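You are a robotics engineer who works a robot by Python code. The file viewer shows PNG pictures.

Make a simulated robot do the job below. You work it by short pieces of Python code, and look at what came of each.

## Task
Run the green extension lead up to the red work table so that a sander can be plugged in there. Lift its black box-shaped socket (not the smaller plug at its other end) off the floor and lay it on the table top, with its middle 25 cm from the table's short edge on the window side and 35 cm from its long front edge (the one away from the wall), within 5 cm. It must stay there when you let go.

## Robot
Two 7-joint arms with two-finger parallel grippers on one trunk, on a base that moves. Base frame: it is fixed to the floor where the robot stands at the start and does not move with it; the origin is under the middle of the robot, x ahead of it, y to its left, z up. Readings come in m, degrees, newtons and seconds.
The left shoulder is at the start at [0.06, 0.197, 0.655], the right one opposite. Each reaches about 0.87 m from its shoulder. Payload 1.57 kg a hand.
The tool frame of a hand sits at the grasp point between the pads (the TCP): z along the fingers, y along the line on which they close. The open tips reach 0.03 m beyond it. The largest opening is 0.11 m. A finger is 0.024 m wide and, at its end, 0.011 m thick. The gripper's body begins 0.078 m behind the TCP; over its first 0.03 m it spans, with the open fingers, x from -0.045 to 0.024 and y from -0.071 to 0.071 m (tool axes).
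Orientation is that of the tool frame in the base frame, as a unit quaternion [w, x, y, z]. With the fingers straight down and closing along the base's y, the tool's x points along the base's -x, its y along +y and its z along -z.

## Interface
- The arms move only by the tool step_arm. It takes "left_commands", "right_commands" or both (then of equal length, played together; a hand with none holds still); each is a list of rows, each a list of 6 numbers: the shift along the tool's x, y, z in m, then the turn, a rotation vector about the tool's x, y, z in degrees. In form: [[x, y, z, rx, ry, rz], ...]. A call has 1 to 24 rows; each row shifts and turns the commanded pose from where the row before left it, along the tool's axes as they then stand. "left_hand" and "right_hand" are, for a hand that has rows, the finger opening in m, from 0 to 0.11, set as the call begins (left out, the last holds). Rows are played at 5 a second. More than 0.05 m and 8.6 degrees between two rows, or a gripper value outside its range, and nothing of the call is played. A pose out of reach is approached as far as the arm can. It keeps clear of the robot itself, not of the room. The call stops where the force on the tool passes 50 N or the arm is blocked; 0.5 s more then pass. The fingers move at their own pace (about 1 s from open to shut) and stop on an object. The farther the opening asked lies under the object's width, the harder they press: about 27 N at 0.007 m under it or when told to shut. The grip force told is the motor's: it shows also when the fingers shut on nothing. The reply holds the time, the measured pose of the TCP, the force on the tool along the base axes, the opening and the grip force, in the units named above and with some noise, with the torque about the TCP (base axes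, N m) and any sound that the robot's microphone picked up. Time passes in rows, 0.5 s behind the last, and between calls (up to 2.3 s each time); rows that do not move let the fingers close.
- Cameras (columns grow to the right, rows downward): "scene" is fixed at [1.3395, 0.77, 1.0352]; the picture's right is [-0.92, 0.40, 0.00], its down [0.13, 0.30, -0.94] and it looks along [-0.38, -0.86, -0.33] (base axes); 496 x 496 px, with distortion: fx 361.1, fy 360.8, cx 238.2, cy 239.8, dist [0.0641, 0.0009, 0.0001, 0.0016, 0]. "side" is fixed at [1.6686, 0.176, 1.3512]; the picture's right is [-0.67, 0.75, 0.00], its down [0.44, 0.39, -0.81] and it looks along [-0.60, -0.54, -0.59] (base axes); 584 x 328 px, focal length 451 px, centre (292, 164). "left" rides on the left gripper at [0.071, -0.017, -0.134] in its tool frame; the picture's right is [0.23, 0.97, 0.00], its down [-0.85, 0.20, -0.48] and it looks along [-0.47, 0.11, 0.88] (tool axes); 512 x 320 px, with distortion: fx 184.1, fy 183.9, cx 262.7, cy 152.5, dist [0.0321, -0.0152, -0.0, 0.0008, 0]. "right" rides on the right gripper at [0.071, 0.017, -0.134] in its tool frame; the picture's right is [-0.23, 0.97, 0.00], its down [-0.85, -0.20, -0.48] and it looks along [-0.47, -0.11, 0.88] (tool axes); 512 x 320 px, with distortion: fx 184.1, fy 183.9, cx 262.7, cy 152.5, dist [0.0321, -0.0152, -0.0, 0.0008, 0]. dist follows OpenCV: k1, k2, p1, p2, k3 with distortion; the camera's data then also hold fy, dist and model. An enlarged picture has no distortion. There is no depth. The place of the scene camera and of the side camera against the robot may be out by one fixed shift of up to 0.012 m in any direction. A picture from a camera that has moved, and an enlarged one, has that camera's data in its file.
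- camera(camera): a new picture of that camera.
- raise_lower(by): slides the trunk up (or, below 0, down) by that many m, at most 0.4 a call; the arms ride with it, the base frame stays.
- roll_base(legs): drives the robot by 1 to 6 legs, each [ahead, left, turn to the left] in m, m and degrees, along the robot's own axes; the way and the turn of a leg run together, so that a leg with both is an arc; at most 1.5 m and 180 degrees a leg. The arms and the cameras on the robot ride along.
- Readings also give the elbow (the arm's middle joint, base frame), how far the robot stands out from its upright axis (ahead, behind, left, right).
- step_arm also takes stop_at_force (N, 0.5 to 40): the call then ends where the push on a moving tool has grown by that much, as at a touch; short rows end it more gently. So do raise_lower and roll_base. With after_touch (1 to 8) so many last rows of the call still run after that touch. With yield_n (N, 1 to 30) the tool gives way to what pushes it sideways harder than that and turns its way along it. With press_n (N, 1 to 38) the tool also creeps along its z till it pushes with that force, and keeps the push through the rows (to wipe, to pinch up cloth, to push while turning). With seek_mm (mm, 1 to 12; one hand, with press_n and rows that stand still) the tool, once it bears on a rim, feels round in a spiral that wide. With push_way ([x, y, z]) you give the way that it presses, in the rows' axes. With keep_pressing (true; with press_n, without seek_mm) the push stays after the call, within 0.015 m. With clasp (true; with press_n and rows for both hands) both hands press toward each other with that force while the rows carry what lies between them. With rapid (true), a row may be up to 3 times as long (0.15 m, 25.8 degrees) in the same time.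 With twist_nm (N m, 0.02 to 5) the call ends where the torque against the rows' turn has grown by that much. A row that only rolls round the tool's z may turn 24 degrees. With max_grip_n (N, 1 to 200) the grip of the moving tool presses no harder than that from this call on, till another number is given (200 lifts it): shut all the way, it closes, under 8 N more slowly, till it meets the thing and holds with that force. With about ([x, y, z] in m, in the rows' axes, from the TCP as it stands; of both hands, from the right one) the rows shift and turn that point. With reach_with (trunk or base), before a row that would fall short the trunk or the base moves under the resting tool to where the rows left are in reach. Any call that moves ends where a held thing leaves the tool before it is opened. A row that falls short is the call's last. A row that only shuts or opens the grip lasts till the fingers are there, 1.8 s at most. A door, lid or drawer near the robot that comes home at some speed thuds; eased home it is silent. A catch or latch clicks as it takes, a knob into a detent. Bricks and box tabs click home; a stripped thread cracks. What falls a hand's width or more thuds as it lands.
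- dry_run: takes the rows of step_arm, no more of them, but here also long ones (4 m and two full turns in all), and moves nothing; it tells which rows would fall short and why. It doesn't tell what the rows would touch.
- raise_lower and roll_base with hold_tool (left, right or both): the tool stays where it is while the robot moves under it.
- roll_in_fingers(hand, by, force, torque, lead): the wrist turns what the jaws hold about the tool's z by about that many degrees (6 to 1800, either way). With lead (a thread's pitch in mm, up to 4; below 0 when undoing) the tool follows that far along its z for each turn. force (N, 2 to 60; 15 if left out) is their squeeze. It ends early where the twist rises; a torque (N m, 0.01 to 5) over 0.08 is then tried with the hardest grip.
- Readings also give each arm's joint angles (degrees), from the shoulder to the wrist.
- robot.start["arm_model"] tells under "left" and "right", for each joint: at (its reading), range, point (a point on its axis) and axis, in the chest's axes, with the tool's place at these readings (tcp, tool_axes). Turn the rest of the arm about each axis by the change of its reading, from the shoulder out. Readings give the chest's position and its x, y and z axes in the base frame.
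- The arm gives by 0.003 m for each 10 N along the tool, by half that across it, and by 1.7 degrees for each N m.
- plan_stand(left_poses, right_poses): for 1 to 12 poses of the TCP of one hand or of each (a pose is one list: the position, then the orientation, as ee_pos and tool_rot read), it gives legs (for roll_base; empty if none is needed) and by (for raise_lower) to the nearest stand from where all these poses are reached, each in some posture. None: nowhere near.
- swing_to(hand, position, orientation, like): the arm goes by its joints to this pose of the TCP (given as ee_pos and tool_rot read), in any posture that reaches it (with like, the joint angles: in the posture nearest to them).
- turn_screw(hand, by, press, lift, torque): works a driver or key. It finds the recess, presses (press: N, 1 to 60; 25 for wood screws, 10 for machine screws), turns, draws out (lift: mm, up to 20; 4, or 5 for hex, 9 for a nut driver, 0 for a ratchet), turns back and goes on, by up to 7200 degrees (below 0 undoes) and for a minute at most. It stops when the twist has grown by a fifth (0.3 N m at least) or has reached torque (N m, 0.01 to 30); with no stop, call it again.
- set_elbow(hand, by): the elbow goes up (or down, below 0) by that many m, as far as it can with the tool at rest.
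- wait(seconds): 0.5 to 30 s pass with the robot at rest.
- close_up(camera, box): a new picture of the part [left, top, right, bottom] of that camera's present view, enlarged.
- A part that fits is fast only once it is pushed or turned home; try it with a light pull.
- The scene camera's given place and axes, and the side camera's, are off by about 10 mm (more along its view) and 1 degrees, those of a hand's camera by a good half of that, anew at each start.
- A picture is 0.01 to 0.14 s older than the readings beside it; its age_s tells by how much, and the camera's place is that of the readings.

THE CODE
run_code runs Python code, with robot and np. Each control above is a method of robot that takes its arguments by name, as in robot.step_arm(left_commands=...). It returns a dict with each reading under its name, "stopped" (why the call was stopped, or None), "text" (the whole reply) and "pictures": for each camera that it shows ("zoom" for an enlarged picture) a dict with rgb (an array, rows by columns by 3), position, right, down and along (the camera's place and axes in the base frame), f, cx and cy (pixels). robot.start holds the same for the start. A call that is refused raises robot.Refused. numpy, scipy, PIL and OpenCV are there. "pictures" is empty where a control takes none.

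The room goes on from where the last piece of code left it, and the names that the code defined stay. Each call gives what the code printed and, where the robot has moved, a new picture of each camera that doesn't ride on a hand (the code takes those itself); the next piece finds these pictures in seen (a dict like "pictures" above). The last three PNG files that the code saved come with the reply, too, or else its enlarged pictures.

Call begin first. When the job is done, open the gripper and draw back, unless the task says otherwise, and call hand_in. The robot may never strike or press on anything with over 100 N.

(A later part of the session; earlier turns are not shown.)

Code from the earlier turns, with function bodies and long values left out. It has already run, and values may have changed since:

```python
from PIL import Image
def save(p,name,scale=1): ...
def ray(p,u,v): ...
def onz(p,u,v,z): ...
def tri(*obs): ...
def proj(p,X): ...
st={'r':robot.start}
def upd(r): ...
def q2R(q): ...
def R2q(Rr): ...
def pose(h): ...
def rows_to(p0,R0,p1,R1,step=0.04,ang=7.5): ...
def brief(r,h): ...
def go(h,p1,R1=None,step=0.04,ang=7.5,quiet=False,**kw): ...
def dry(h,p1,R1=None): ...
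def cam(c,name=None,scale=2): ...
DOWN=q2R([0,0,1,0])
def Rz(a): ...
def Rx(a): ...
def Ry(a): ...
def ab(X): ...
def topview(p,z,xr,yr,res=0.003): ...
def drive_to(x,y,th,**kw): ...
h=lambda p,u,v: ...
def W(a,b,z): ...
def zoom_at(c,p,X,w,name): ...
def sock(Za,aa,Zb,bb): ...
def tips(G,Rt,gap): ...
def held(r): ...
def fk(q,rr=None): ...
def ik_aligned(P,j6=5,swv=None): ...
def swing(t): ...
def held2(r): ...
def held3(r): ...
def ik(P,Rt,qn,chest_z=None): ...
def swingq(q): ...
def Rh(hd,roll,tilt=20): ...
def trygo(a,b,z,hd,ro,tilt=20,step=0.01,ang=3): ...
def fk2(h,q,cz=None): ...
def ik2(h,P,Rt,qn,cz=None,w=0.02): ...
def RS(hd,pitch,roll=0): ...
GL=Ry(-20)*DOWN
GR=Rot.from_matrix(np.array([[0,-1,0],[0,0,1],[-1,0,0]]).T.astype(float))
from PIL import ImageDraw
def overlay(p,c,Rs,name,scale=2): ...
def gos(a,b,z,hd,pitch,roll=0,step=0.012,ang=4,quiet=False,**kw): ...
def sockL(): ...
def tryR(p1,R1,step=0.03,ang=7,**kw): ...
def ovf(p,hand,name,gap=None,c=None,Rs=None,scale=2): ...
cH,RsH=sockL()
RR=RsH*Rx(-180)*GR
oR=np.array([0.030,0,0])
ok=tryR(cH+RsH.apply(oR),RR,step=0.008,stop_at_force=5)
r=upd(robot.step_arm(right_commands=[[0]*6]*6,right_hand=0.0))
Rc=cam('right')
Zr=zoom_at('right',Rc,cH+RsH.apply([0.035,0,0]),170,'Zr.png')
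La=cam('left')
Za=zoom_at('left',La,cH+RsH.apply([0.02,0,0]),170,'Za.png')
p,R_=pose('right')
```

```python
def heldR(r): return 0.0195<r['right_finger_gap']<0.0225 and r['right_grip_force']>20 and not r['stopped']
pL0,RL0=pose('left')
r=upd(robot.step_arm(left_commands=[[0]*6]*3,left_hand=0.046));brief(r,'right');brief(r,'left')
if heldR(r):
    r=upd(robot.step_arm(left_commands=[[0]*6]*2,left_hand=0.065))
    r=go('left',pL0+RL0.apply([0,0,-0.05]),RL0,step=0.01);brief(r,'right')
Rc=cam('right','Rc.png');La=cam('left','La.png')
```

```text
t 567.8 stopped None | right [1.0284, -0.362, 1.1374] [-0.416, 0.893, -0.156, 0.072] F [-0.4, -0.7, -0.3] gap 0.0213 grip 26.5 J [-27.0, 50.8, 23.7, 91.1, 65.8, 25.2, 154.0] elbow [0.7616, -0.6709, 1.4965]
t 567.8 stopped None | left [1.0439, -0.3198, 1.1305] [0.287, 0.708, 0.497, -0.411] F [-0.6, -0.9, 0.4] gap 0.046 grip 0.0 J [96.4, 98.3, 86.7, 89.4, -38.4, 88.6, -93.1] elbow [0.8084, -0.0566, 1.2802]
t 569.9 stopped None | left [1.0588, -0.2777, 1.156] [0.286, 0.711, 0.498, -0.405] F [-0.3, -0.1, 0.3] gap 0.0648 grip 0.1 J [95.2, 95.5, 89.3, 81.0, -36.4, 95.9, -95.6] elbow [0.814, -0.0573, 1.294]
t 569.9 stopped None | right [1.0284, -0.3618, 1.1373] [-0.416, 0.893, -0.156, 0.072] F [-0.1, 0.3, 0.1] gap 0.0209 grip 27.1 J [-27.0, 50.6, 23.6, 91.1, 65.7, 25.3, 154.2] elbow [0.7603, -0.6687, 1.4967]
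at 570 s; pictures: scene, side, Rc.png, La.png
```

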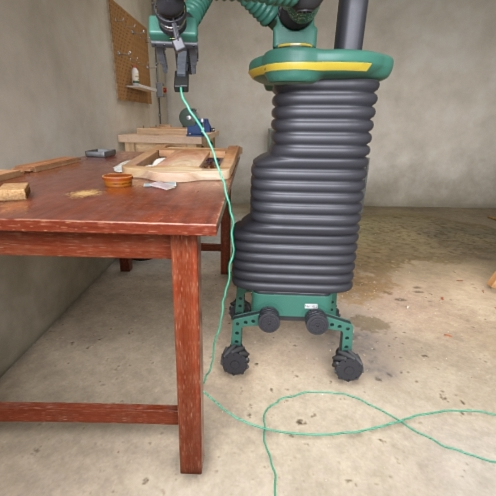

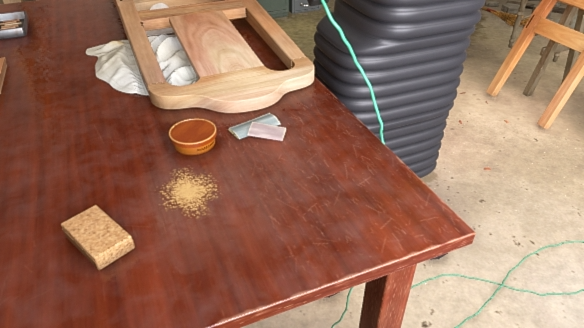

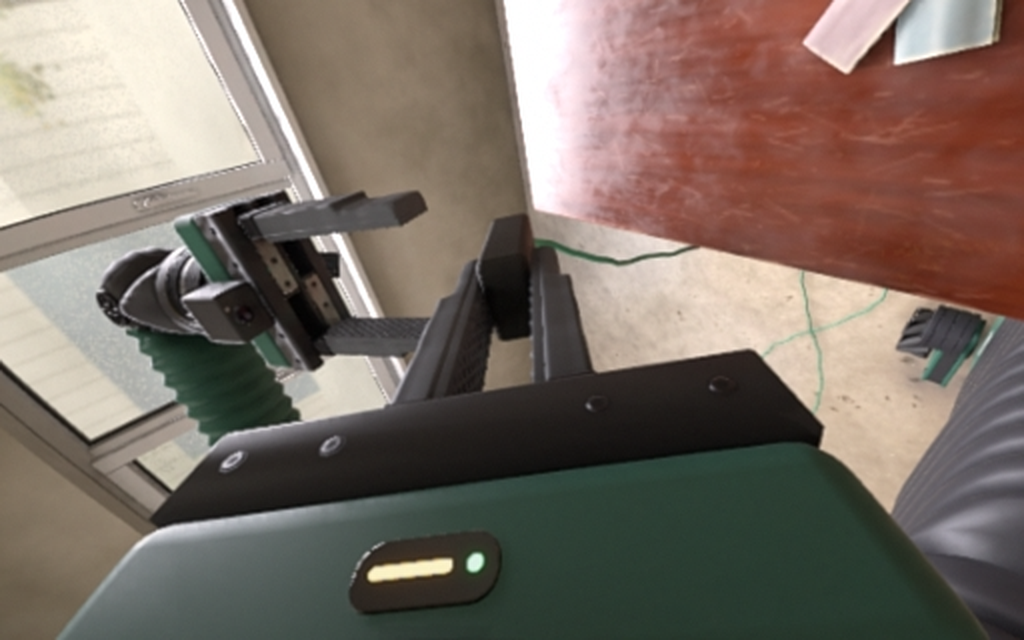

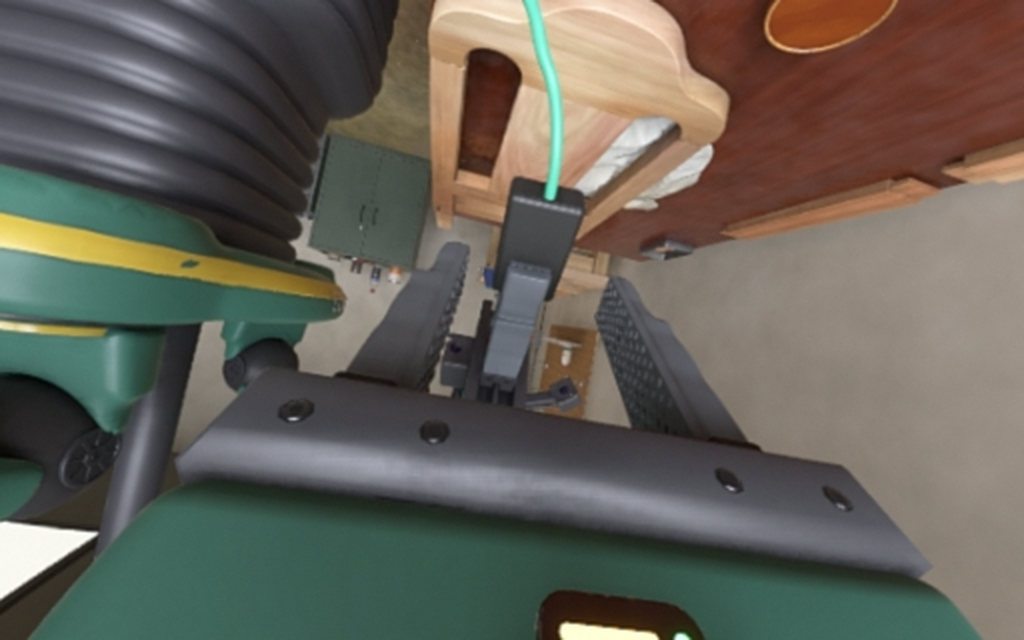

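```python
pR0,RR0=pose('right')
def rollR(x):
    return tryR(pR0,RR0*Rz(-x),ang=6) and heldR(st['r'])
ok=rollR(90) and rollR(180)
print(ok)
La=cam('left','La.png');S=cam('scene');z=robot.close_up(camera='scene',box=[60,40,460,440])['pictures']['zoom'];save(z,'z1.png',2)
```

```text
t 573.5 stopped None | right [1.0279, -0.3616, 1.1373] [-0.241, 0.74, 0.523, 0.348] F [-0.5, 0.3, 0.2] gap 0.0209 grip 27.3 J [-16.0, 56.0, 40.4, 91.5, 40.0, 16.7, 80.4] elbow [0.7696, -0.7108, 1.4753]
t 576.8 stopped None | right [1.028, -0.3613, 1.1371] [0.072, 0.157, 0.892, 0.417] F [-0.3, 0.3, -0.2] gap 0.021 grip 27.3 J [-9.4, 62.1, 52.1, 91.3, 1.7, 13.7, 22.3] elbow [0.7812, -0.7444, 1.4526]
True
at 577 s; pictures: scene, side, La.png, z1.png
```

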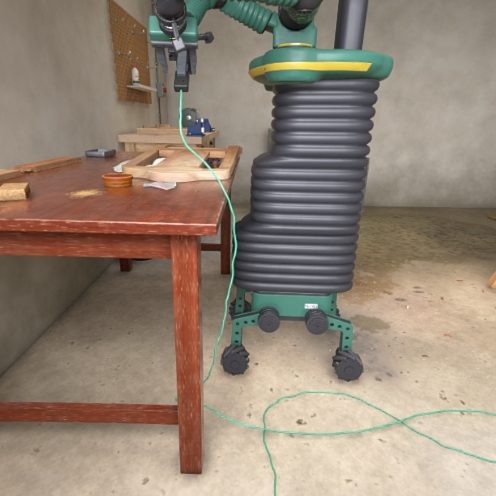

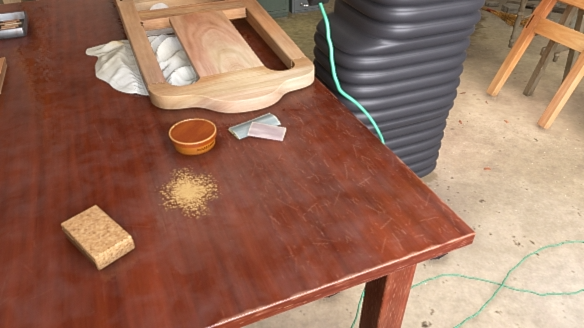

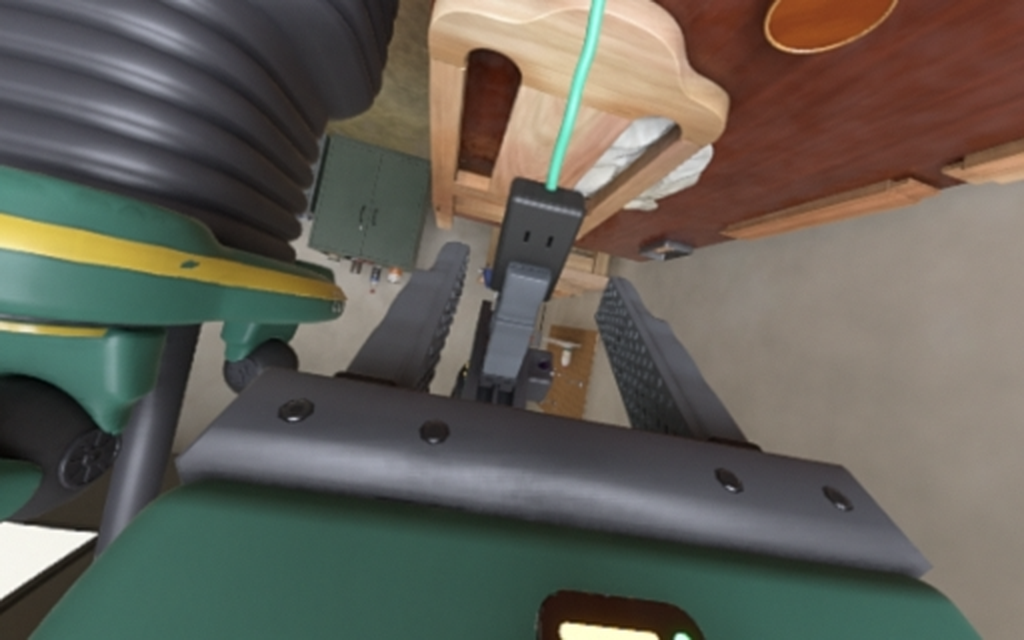

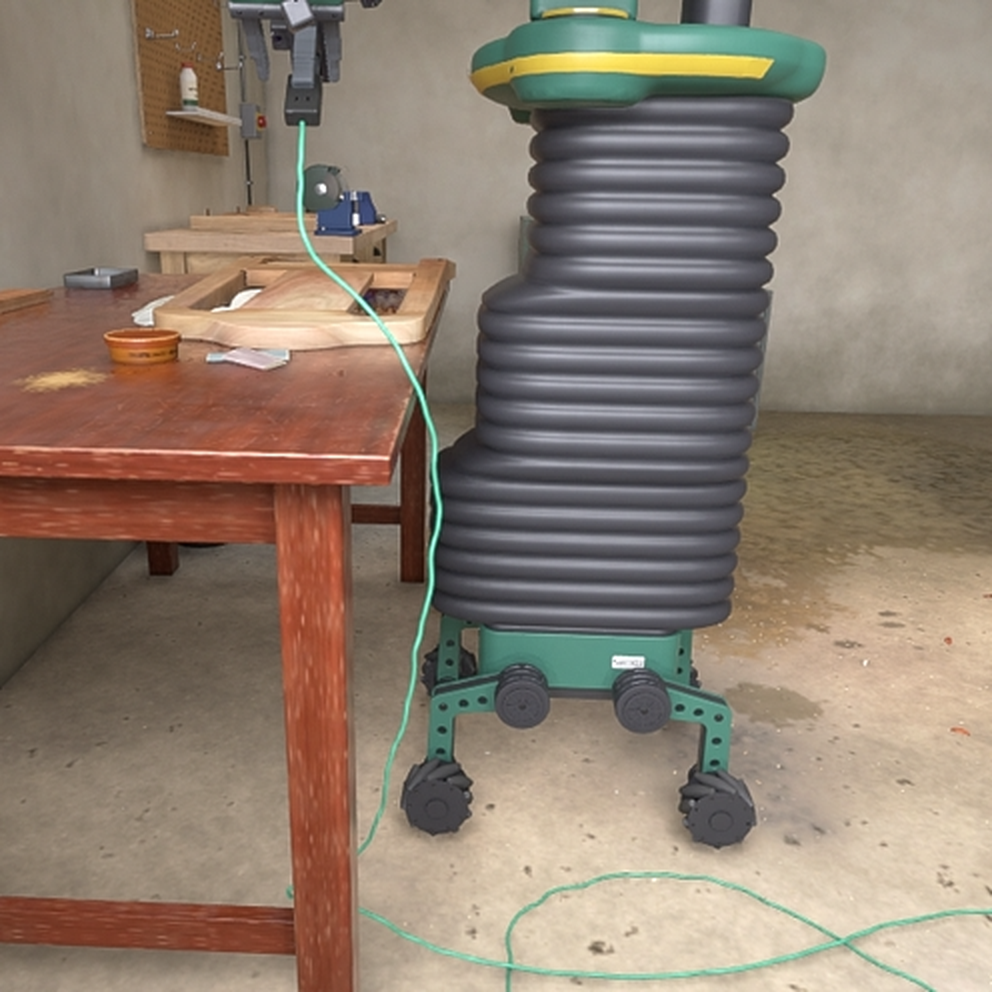

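```python
def sockR():
    p,R_=pose('right');Rs=R_*GR.inv();return p-Rs.apply([0.0293,0,0]),Rs
cH,RsH=sockR();print(ab(cH),cH[2],RsH.as_euler('ZYX',degrees=True))
oL=np.array([-0.010,0,0.0248])
r=go('left',cH+RsH.apply(oL),RsH*GL,step=0.008,stop_at_force=5,left_hand=0.056)
c2,R2=sockL();print(RsH.inv().apply(c2-cH),(RsH.inv()*R2).as_rotvec(degrees=True))
Rc=cam('right');Zr=zoom_at('right',Rc,cH+RsH.apply([0.035,0,0]),170,'Zr.png')
La=cam('left');Za=zoom_at('left',La,cH+RsH.apply([0.02,0,0]),170,'Za.png')
```

```text
[0.379  0.1292] 1.1183001248766742 [-109.7785  -39.9138   -0.1861]
t 579.2 stopped None | left [1.0425, -0.3183, 1.1295] [0.287, 0.709, 0.497, -0.41] F [-0.6, 0.2, -0.4] gap 0.0561 grip 0.1 J [96.4, 97.8, 86.3, 89.4, -37.9, 88.5, -93.5] elbow [0.8099, -0.0547, 1.2817]
[-0.0003 -0.001  -0.0015] [ 0.0449 -0.1428 -0.1174]
at 579 s; pictures: scene, side, Zr.png, Za.png
```

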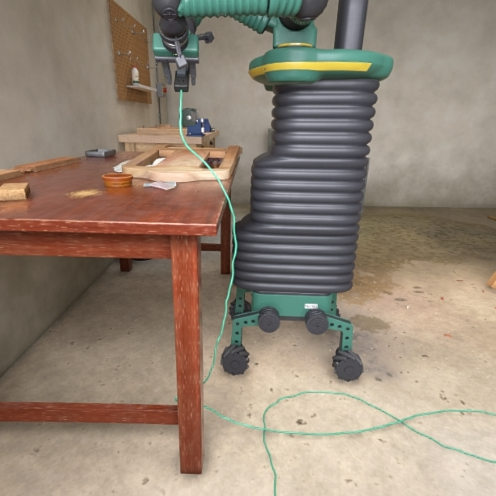

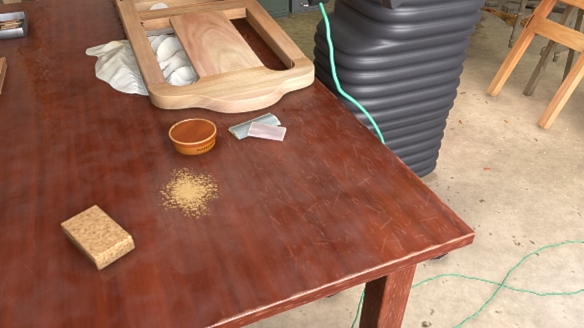

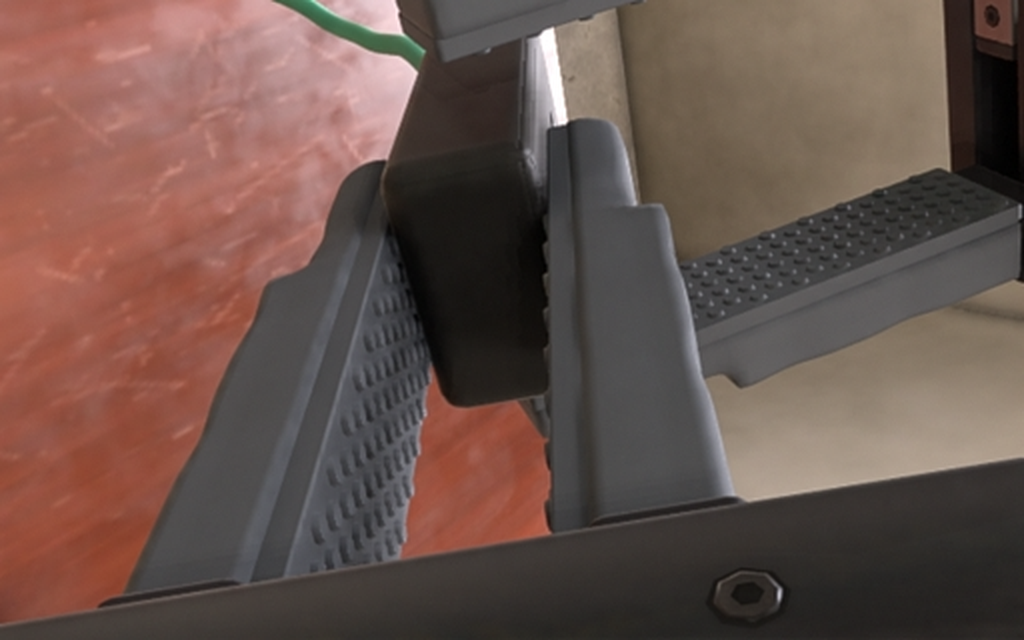

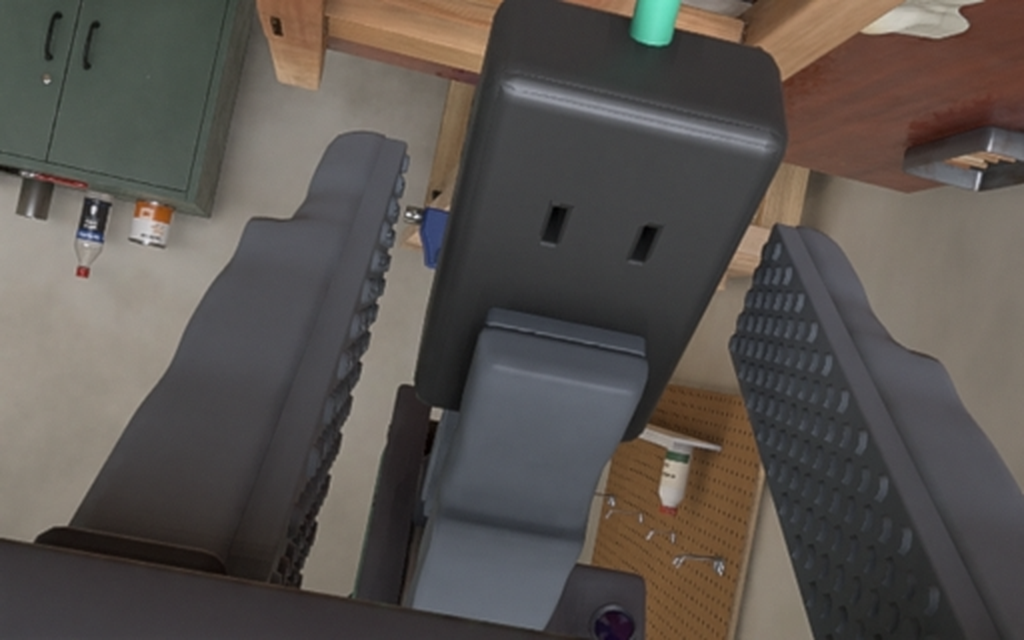

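```python
r=upd(robot.step_arm(left_commands=[[0]*6]*6,left_hand=0.0));brief(r,'left');brief(r,'right')
if held(r):
    cH,RsH=sockR();p,R_=pose('left');oL=RsH.inv().apply(p-cH);print('oL',oL,(RsH.inv()*R_*GL.inv()).as_rotvec(degrees=True));oL[1]=0
    r=upd(robot.step_arm(right_commands=[[0]*6]*3,right_hand=0.028));brief(r,'left')
    if held(r):
        r=upd(robot.step_arm(right_commands=[[0]*6]*2,right_hand=0.042))
        pR,RRc=pose('right')
        r=go('right',pR+RRc.apply([0,0,-0.06]),RRc,step=0.01)
        r=go('right',pR+RRc.apply([0,0,-0.16]),RRc,step=0.03);brief(r,'left')
La=cam('left','La.png')
```

```text
t 581.0 stopped None | left [1.0423, -0.3178, 1.1297] [0.286, 0.708, 0.498, -0.411] F [-0.8, -1.9, 0.1] gap 0.0393 grip 26.9 J [96.4, 97.7, 86.2, 89.2, -37.8, 88.6, -93.4] elbow [0.8085, -0.0543, 1.283]
t 581.0 stopped None | right [1.0279, -0.3613, 1.1371] [0.073, 0.158, 0.892, 0.416] F [0.2, 1.9, 0.6] gap 0.0209 grip 26.7 J [-9.4, 62.1, 52.1, 91.3, 1.7, 13.6, 22.3] elbow [0.7812, -0.7444, 1.4526]
oL [-0.0105 -0.0014  0.0238] [-0.0382 -0.0887  0.2355]
t 582.0 stopped None | left [1.0433, -0.3184, 1.1308] [0.287, 0.707, 0.499, -0.411] F [-0.1, 0.9, -0.4] gap 0.0393 grip 27.0 J [96.4, 97.8, 86.3, 89.2, -37.8, 88.7, -93.5] elbow [0.8101, -0.0519, 1.2803]
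t 584.4 stopped None | right [1.013, -0.4048, 1.1761] [0.072, 0.158, 0.893, 0.415] F [0.4, -0.8, -0.4] gap 0.042 grip 0.0 J [0.9, 57.4, 58.2, 98.7, -3.6, 16.3, 26.7] elbow [0.7567, -0.7831, 1.4814]
t 585.8 stopped None | right [0.9841, -0.4784, 1.2401] [0.072, 0.159, 0.893, 0.415] F [-1.0, 0.4, 0.0] gap 0.042 grip 0.1 J [18.8, 49.3, 68.5, 107.1, -0.5, 24.4, 24.0] elbow [0.6949, -0.8334, 1.5201]
t 585.8 stopped None | left [1.0431, -0.3183, 1.1308] [0.287, 0.707, 0.499, -0.411] F [-0.4, -0.2, 0.0] gap 0.0393 grip 26.7 J [96.4, 99.2, 87.1, 88.7, -39.2, 89.4, -93.0] elbow [0.8112, -0.0577, 1.2751]
at 586 s; pictures: scene, side, La.png
```

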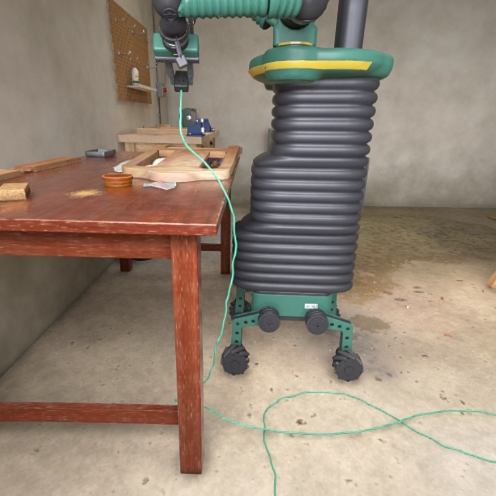

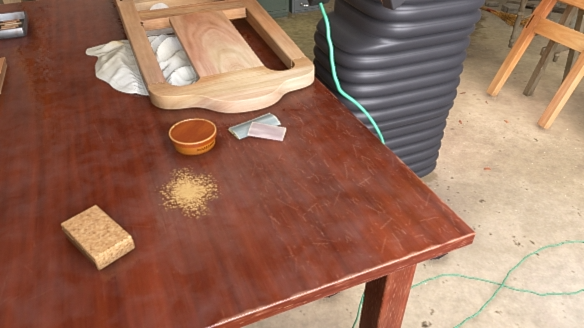

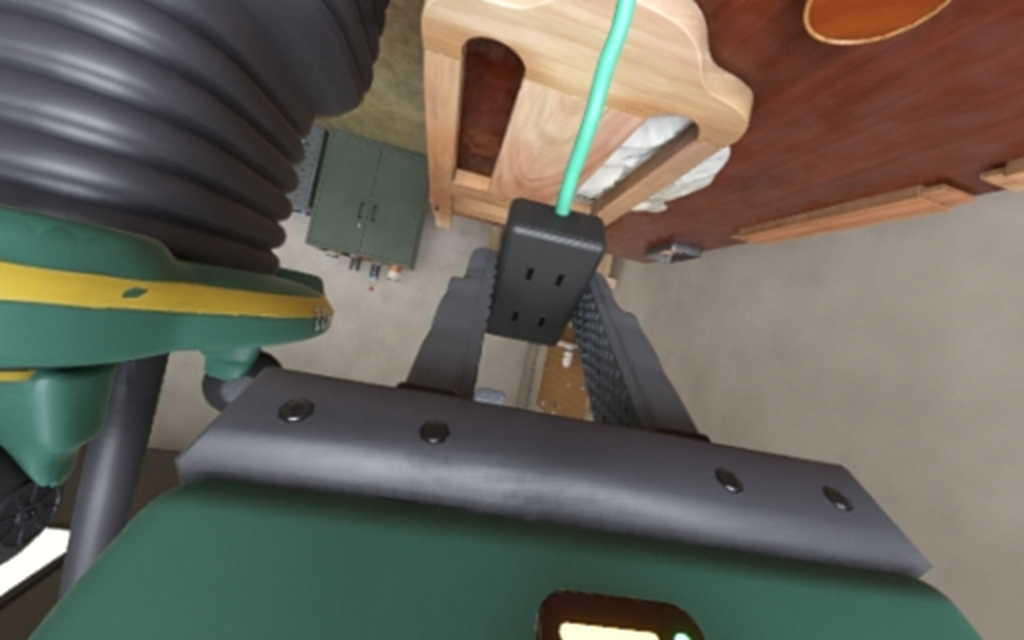

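```python
ok=tryR(W(0.88,0.20,1.20),Rz(-10)*DOWN)
ok=ok and gos(0.35,0.15,1.11,-80,30)
ok=ok and gos(0.32,0.19,1.08,-45,22)
ok=ok and gos(0.29,0.22,1.05,-15,15)
print(ok)
La=cam('left','La.png')
```

```text
t 588.9 stopped None | right [0.8912, -0.8236, 1.199] [0.0, 0.086, 0.996, 0.005] F [-0.3, 0.0, -0.4] gap 0.042 grip 0.0 J [32.6, 28.8, 48.9, 105.9, -25.1, 56.8, 10.8] elbow [0.6104, -0.8198, 1.5874]
t 590.8 stopped None | left [1.0626, -0.3019, 1.126] [0.323, 0.586, 0.691, -0.273] F [-0.6, 0.1, 0.1] gap 0.0395 grip 26.9 J [111.1, 91.4, 84.0, 109.0, -46.6, 61.1, -71.2] elbow [0.7321, -0.0279, 1.3139]
t 593.4 stopped None | left [1.1036, -0.2989, 1.0987] [0.33, 0.355, 0.864, -0.137] F [-0.4, 0.3, 0.4] gap 0.0395 grip 26.9 J [107.0, 67.9, 67.8, 125.1, -68.5, 18.8, -18.8] elbow [0.7521, -0.0474, 1.4318]
t 595.5 stopped None | left [1.139, -0.2951, 1.069] [0.298, 0.123, 0.946, -0.038] F [-0.3, 1.3, 0.1] gap 0.0395 grip 26.6 J [51.9, 37.1, 14.7, 126.6, -33.2, -15.9, 3.1] elbow [0.8722, -0.2459, 1.5514]
True
at 595 s; pictures: scene, side, La.png
```

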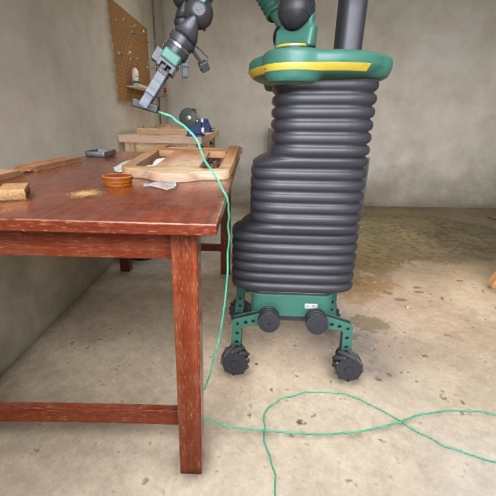

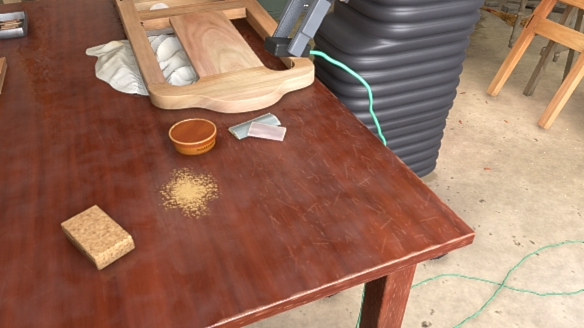

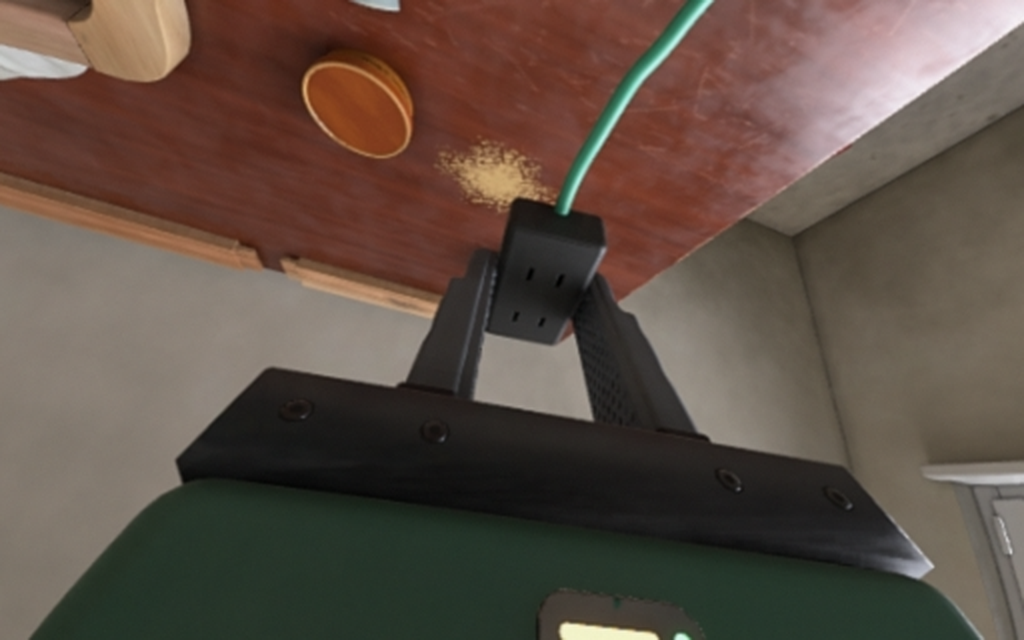

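```python
ok=gos(0.27,0.28,0.99,-18,8)
if ok:
    r=upd(robot.raise_lower(by=-0.10,hold_tool='left'));brief(r,'left');print(r['chest position'],r['right_ee_pos'])
ok=ok and gos(0.255,0.335,0.91,-22,4)
ok=ok and gos(0.25,0.365,0.845,-25,0)
print(ok)
La=cam('left','La.png')
S=cam('scene');Sd=cam('side')
z1=zoom_at('scene',S,W(0.27,0.2,0.82),200,'z1.png')
z2=zoom_at('side',Sd,W(0.27,0.2,0.82),280,'z2.png')
```

```text
t 597.4 stopped None | left [1.2056, -0.2993, 1.013] [0.239, 0.155, 0.958, -0.039] F [-0.3, 0.1, 0.7] gap 0.0395 grip 27.1 J [51.6, 53.0, 20.5, 104.1, -37.2, 1.1, 2.3] elbow [0.9224, -0.2275, 1.4836]
t 599.5 stopped None | left [1.2055, -0.3004, 1.0133] [0.24, 0.155, 0.958, -0.038] F [0.5, -0.7, -0.4] gap 0.0395 grip 26.7 J [62.6, 41.9, 35.1, 106.8, -34.4, 14.3, -0.6] elbow [0.8682, -0.2128, 1.4398]
[0.5349, -0.4837, 1.2254] [0.8919, -0.8255, 1.1003]
t 602.4 stopped None | left [1.2641, -0.3091, 0.9333] [0.204, 0.186, 0.96, -0.04] F [-0.8, -0.1, -0.4] gap 0.0395 grip 26.8 J [53.9, 60.4, 31.8, 85.1, -36.5, 22.1, -5.6] elbow [0.9342, -0.2183, 1.3545]
t 604.2 stopped None | left [1.294, -0.3194, 0.8688] [0.169, 0.212, 0.962, -0.037] F [-1.0, 0.2, 0.3] gap 0.0395 grip 27.0 J [48.2, 75.0, 32.1, 65.6, -36.5, 30.6, -12.2] elbow [0.964, -0.2313, 1.2769]
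True
at 604 s; pictures: scene, side, La.png, z1.png, z2.png
```

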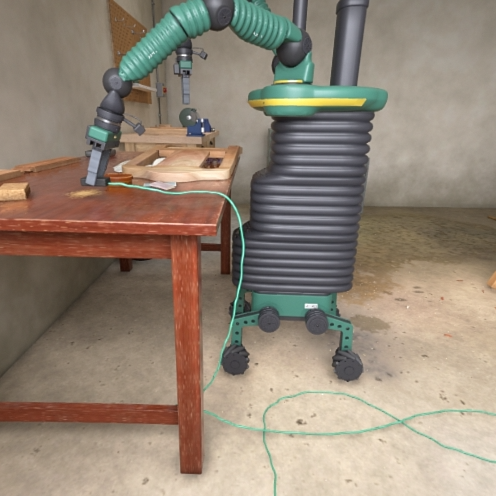

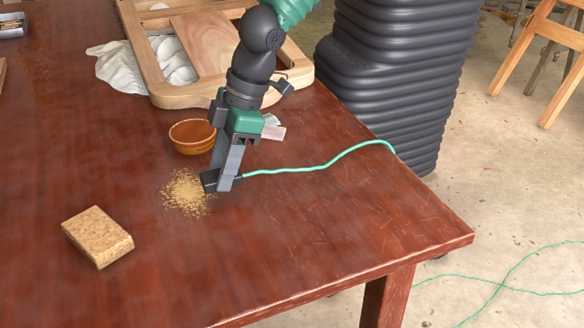

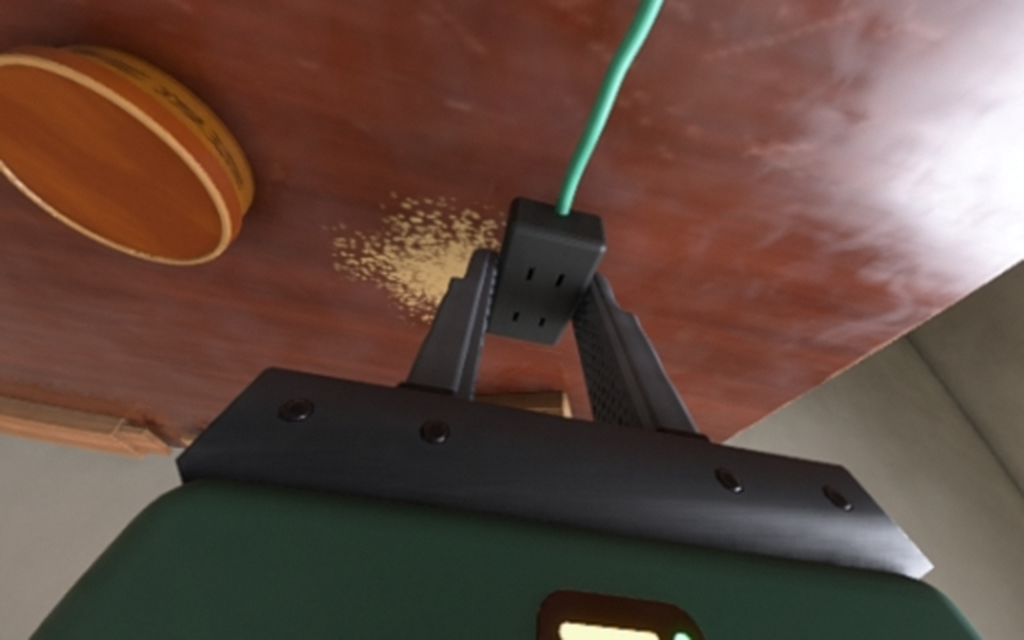

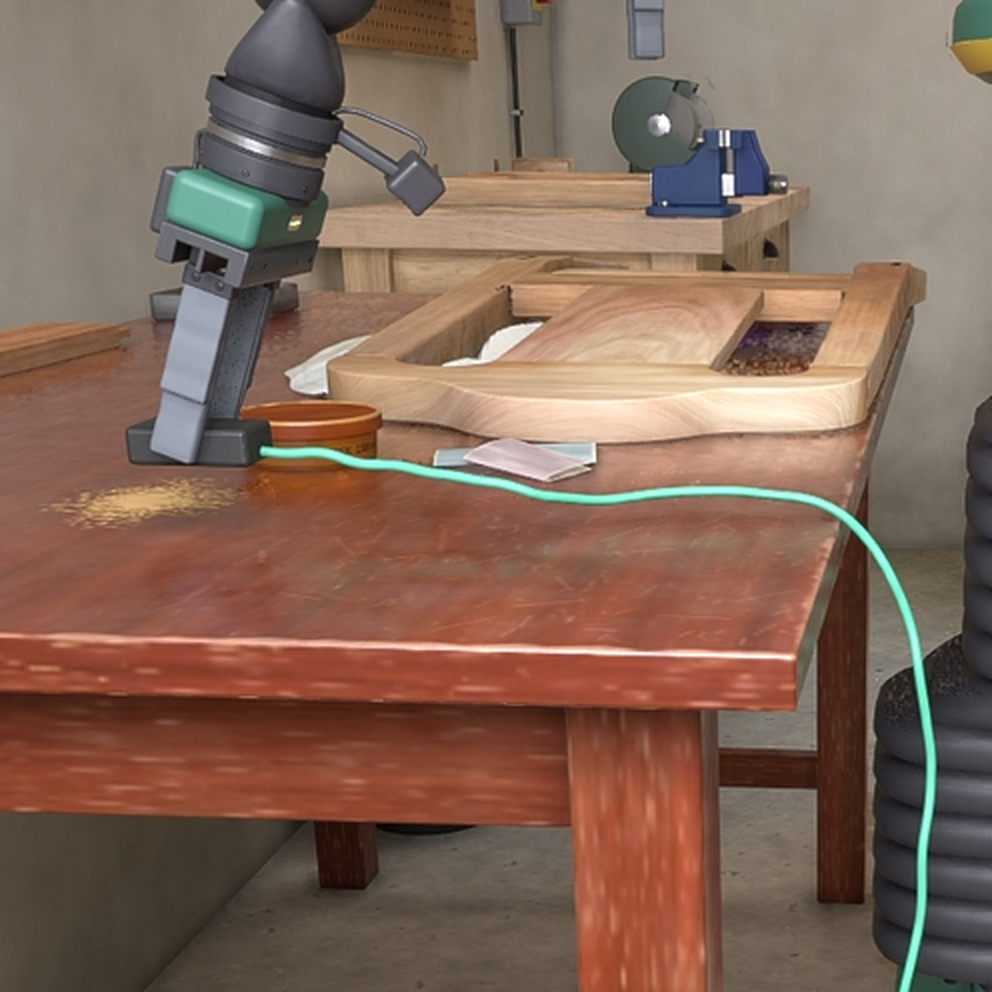

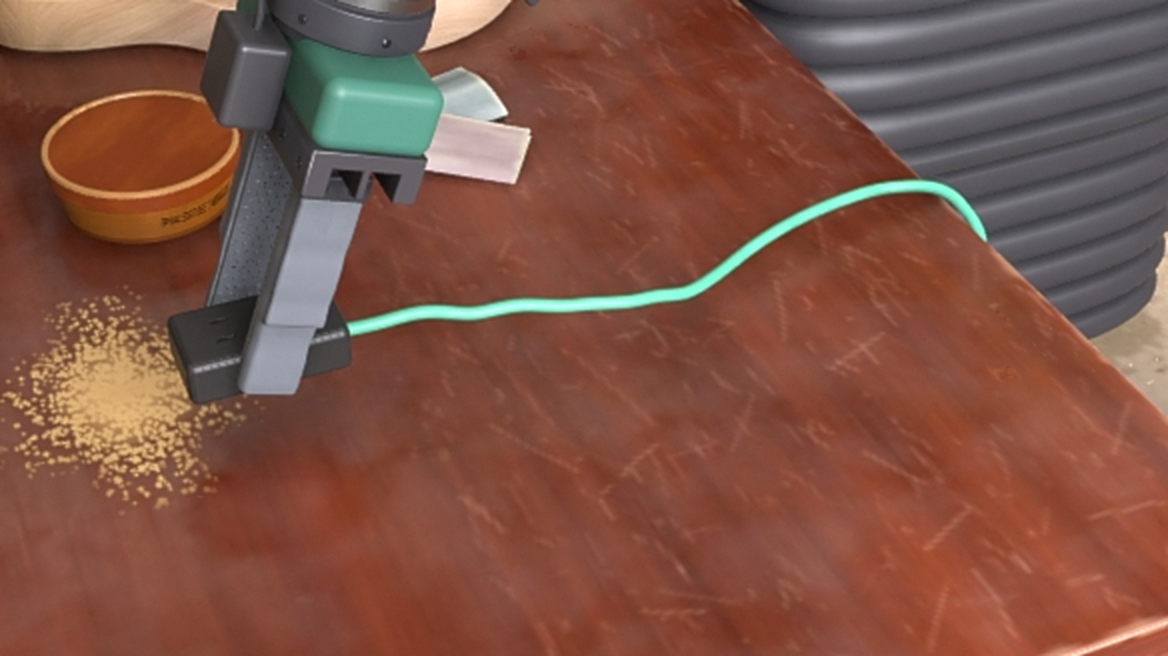

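```python
ok=gos(0.25,0.358,0.818,-25,0,step=0.006)
Rs=RS(-25,0)
r=go('left',W(0.25,0.355,0.8095)+Rs.apply(oL),Rs*GL,step=0.002,stop_at_force=2.5)
c,R_=sockL();print(ab(c),c[2],R_.as_euler('ZYX',degrees=True))
La=cam('left');Z0=zoom_at('left',La,c,150,'Z0.png')
r=upd(robot.step_arm(left_commands=[[0]*6]*4,left_hand=0.044));brief(r,'left')
La=cam('left');Za=zoom_at('left',La,c,150,'Za.png')
Sd=cam('side');z2=zoom_at('side',Sd,c,130,'z2.png')
```

```text
t 605.7 stopped None | left [1.288, -0.3131, 0.8411] [0.168, 0.215, 0.961, -0.039] F [-0.7, 0.4, 0.0] gap 0.039 grip 26.8 J [48.5, 78.2, 31.3, 64.5, -36.9, 28.6, -13.6] elbow [0.967, -0.2303, 1.259]
t 607.5 stopped stopped in row 5 (left hand): the force on the tool changed by as much as was asked; the commanded pose now lies on the row's line, as far along as the tool got | left [1.2864, -0.3138, 0.8359] [0.17, 0.216, 0.961, -0.039] F [-0.2, 0.1, 0.4] gap 0.039 grip 26.8 J [48.6, 78.6, 31.0, 65.0, -37.0, 27.4, -13.6] elbow [0.9627, -0.2285, 1.2568]
[0.2496 0.3561] 0.8121407628142668 [-25.3505  -0.0831  -0.0869]
t 609.1 stopped None | left [1.2867, -0.3138, 0.8355] [0.172, 0.211, 0.961, -0.038] F [0.3, -0.4, 0.1] gap 0.0445 grip 0.0 J [48.4, 78.4, 30.6, 65.4, -37.0, 26.7, -12.9] elbow [0.9659, -0.2306, 1.2582]
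at 610 s; pictures: scene, side, Z0.png, Za.png, z2.png
```

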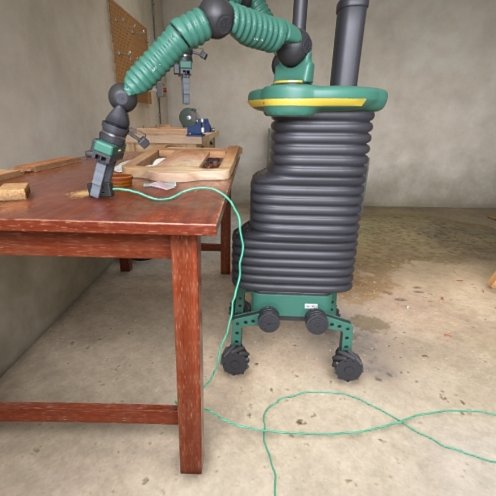

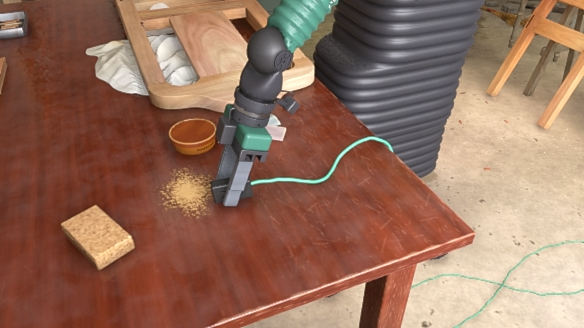

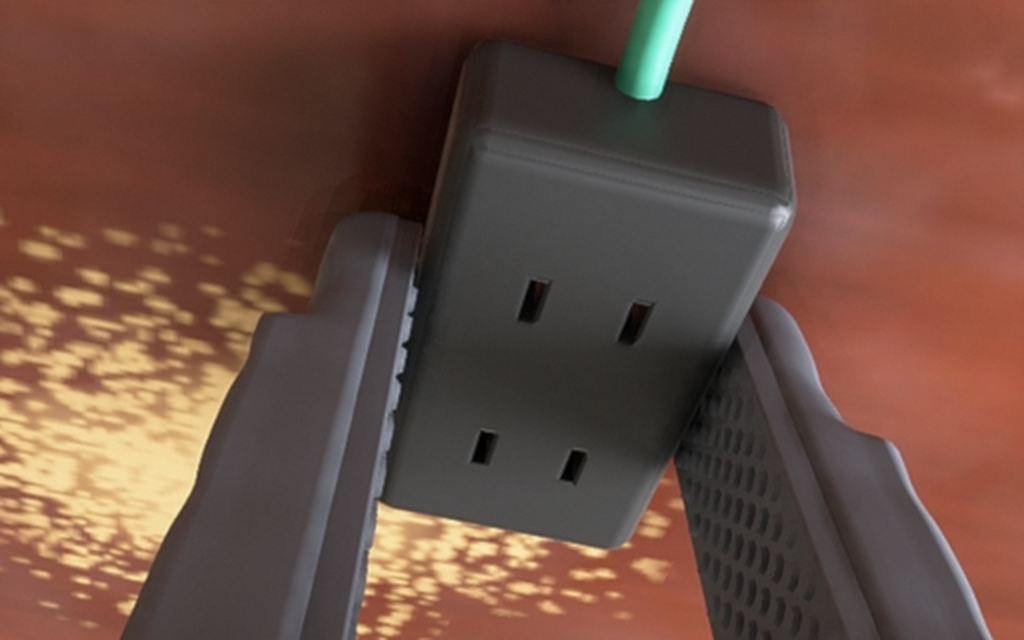

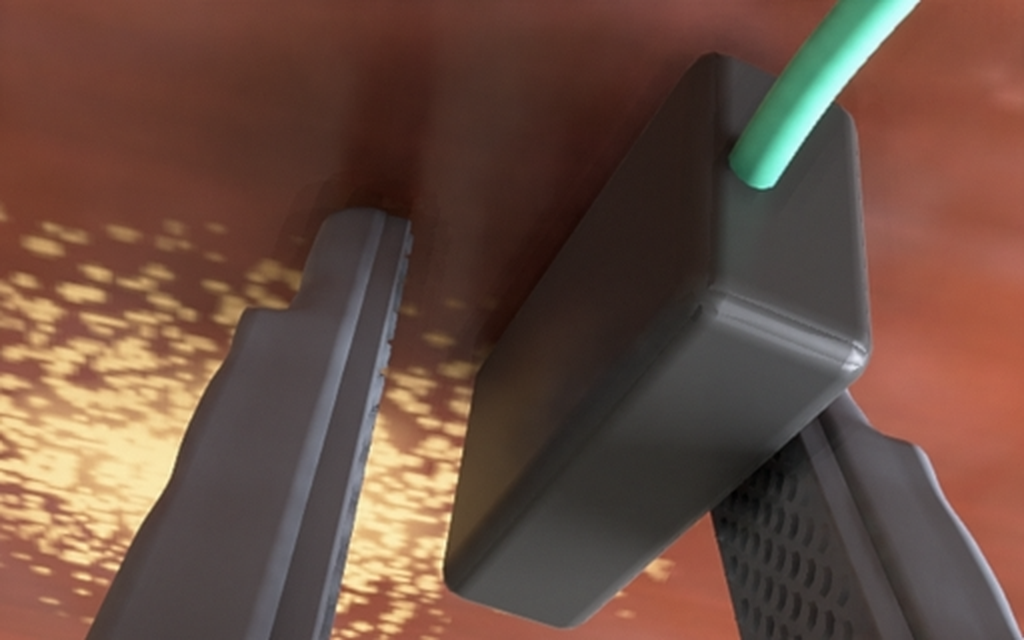

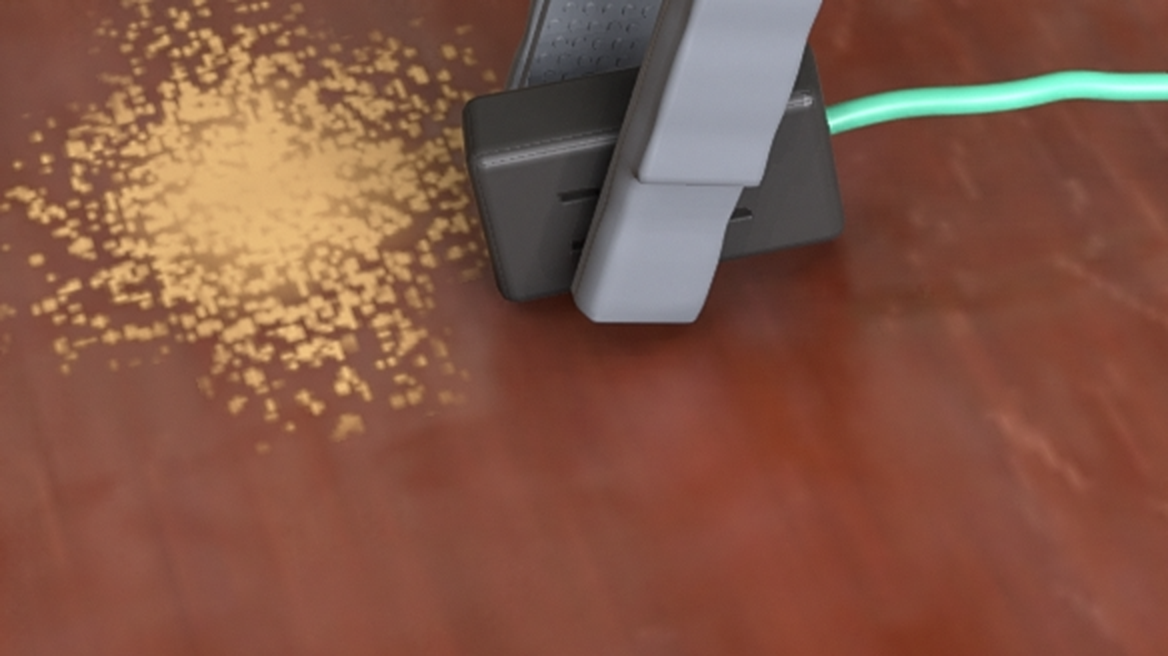

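```python
pL,RLc=pose('left')
Q=[onz(Za,u/2,v/2,0.840) for u,v in [(703,303),(870,355),(575,632),(445,585)]]
Rs=RS(-25.3,0)
for q in Q: print(np.round(Rs.inv().apply(q-pL),4))
Q0=[onz(Z0,u/2,v/2,0.822) for u,v in [(470,132),(797,212),(625,550),(380,500)]]
for q in Q0: print('before',np.round(Rs.inv().apply(q-pL),4))
Qb=[onz(Za,u/2,v/2,0.800) for u,v in [(712,52),(478,365)]]
for q in Qb: print('bottom',np.round(Rs.inv().apply(q-pL),4))
```

```text
[-0.0265  0.0138  0.0045]
[-0.0245  0.0333  0.0045]
[0.0405 0.0174 0.0045]
[ 0.0349 -0.0027  0.0045]
before [-0.0272 -0.0128 -0.0135]
before [-0.0265  0.0259 -0.0135]
before [ 0.0439  0.0254 -0.0135]
before [ 0.0433 -0.0135 -0.0135]
bottom [-0.0311  0.014  -0.0355]
bottom [ 0.0324 -0.0027 -0.0355]
at 610 s; pictures: none, as the robot has not moved
```

```python
Rs=RS(-35,0)
r=go('left',pL+RS(-25.3,0).apply([0,0.006,0.0005]),Rs*GL,step=0.002,ang=2.5)
r=upd(robot.step_arm(left_commands=[[0]*6]*6,left_hand=0.0));brief(r,'left');print(held3(r))
La=cam('left');Za=zoom_at('left',La,c,170,'Za.png')
Sd=cam('side');z2=zoom_at('side',Sd,c,130,'z2.png')
```

```text
t 612.0 stopped None | left [1.2885, -0.3078, 0.8352] [0.165, 0.299, 0.939, -0.052] F [-0.1, 0.7, -0.1] gap 0.0445 grip 0.2 J [51.6, 82.2, 37.0, 59.9, -37.7, 33.4, -28.0] elbow [0.9643, -0.2169, 1.2375]
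t 614.0 stopped None | left [1.2887, -0.3081, 0.8349] [0.163, 0.297, 0.939, -0.052] F [0.5, -0.1, -0.4] gap 0.0213 grip 26.9 J [51.5, 82.4, 37.1, 59.4, -37.6, 33.9, -28.3] elbow [0.9612, -0.2155, 1.239]
True
at 614 s; pictures: scene, side, Za.png, z2.png
```

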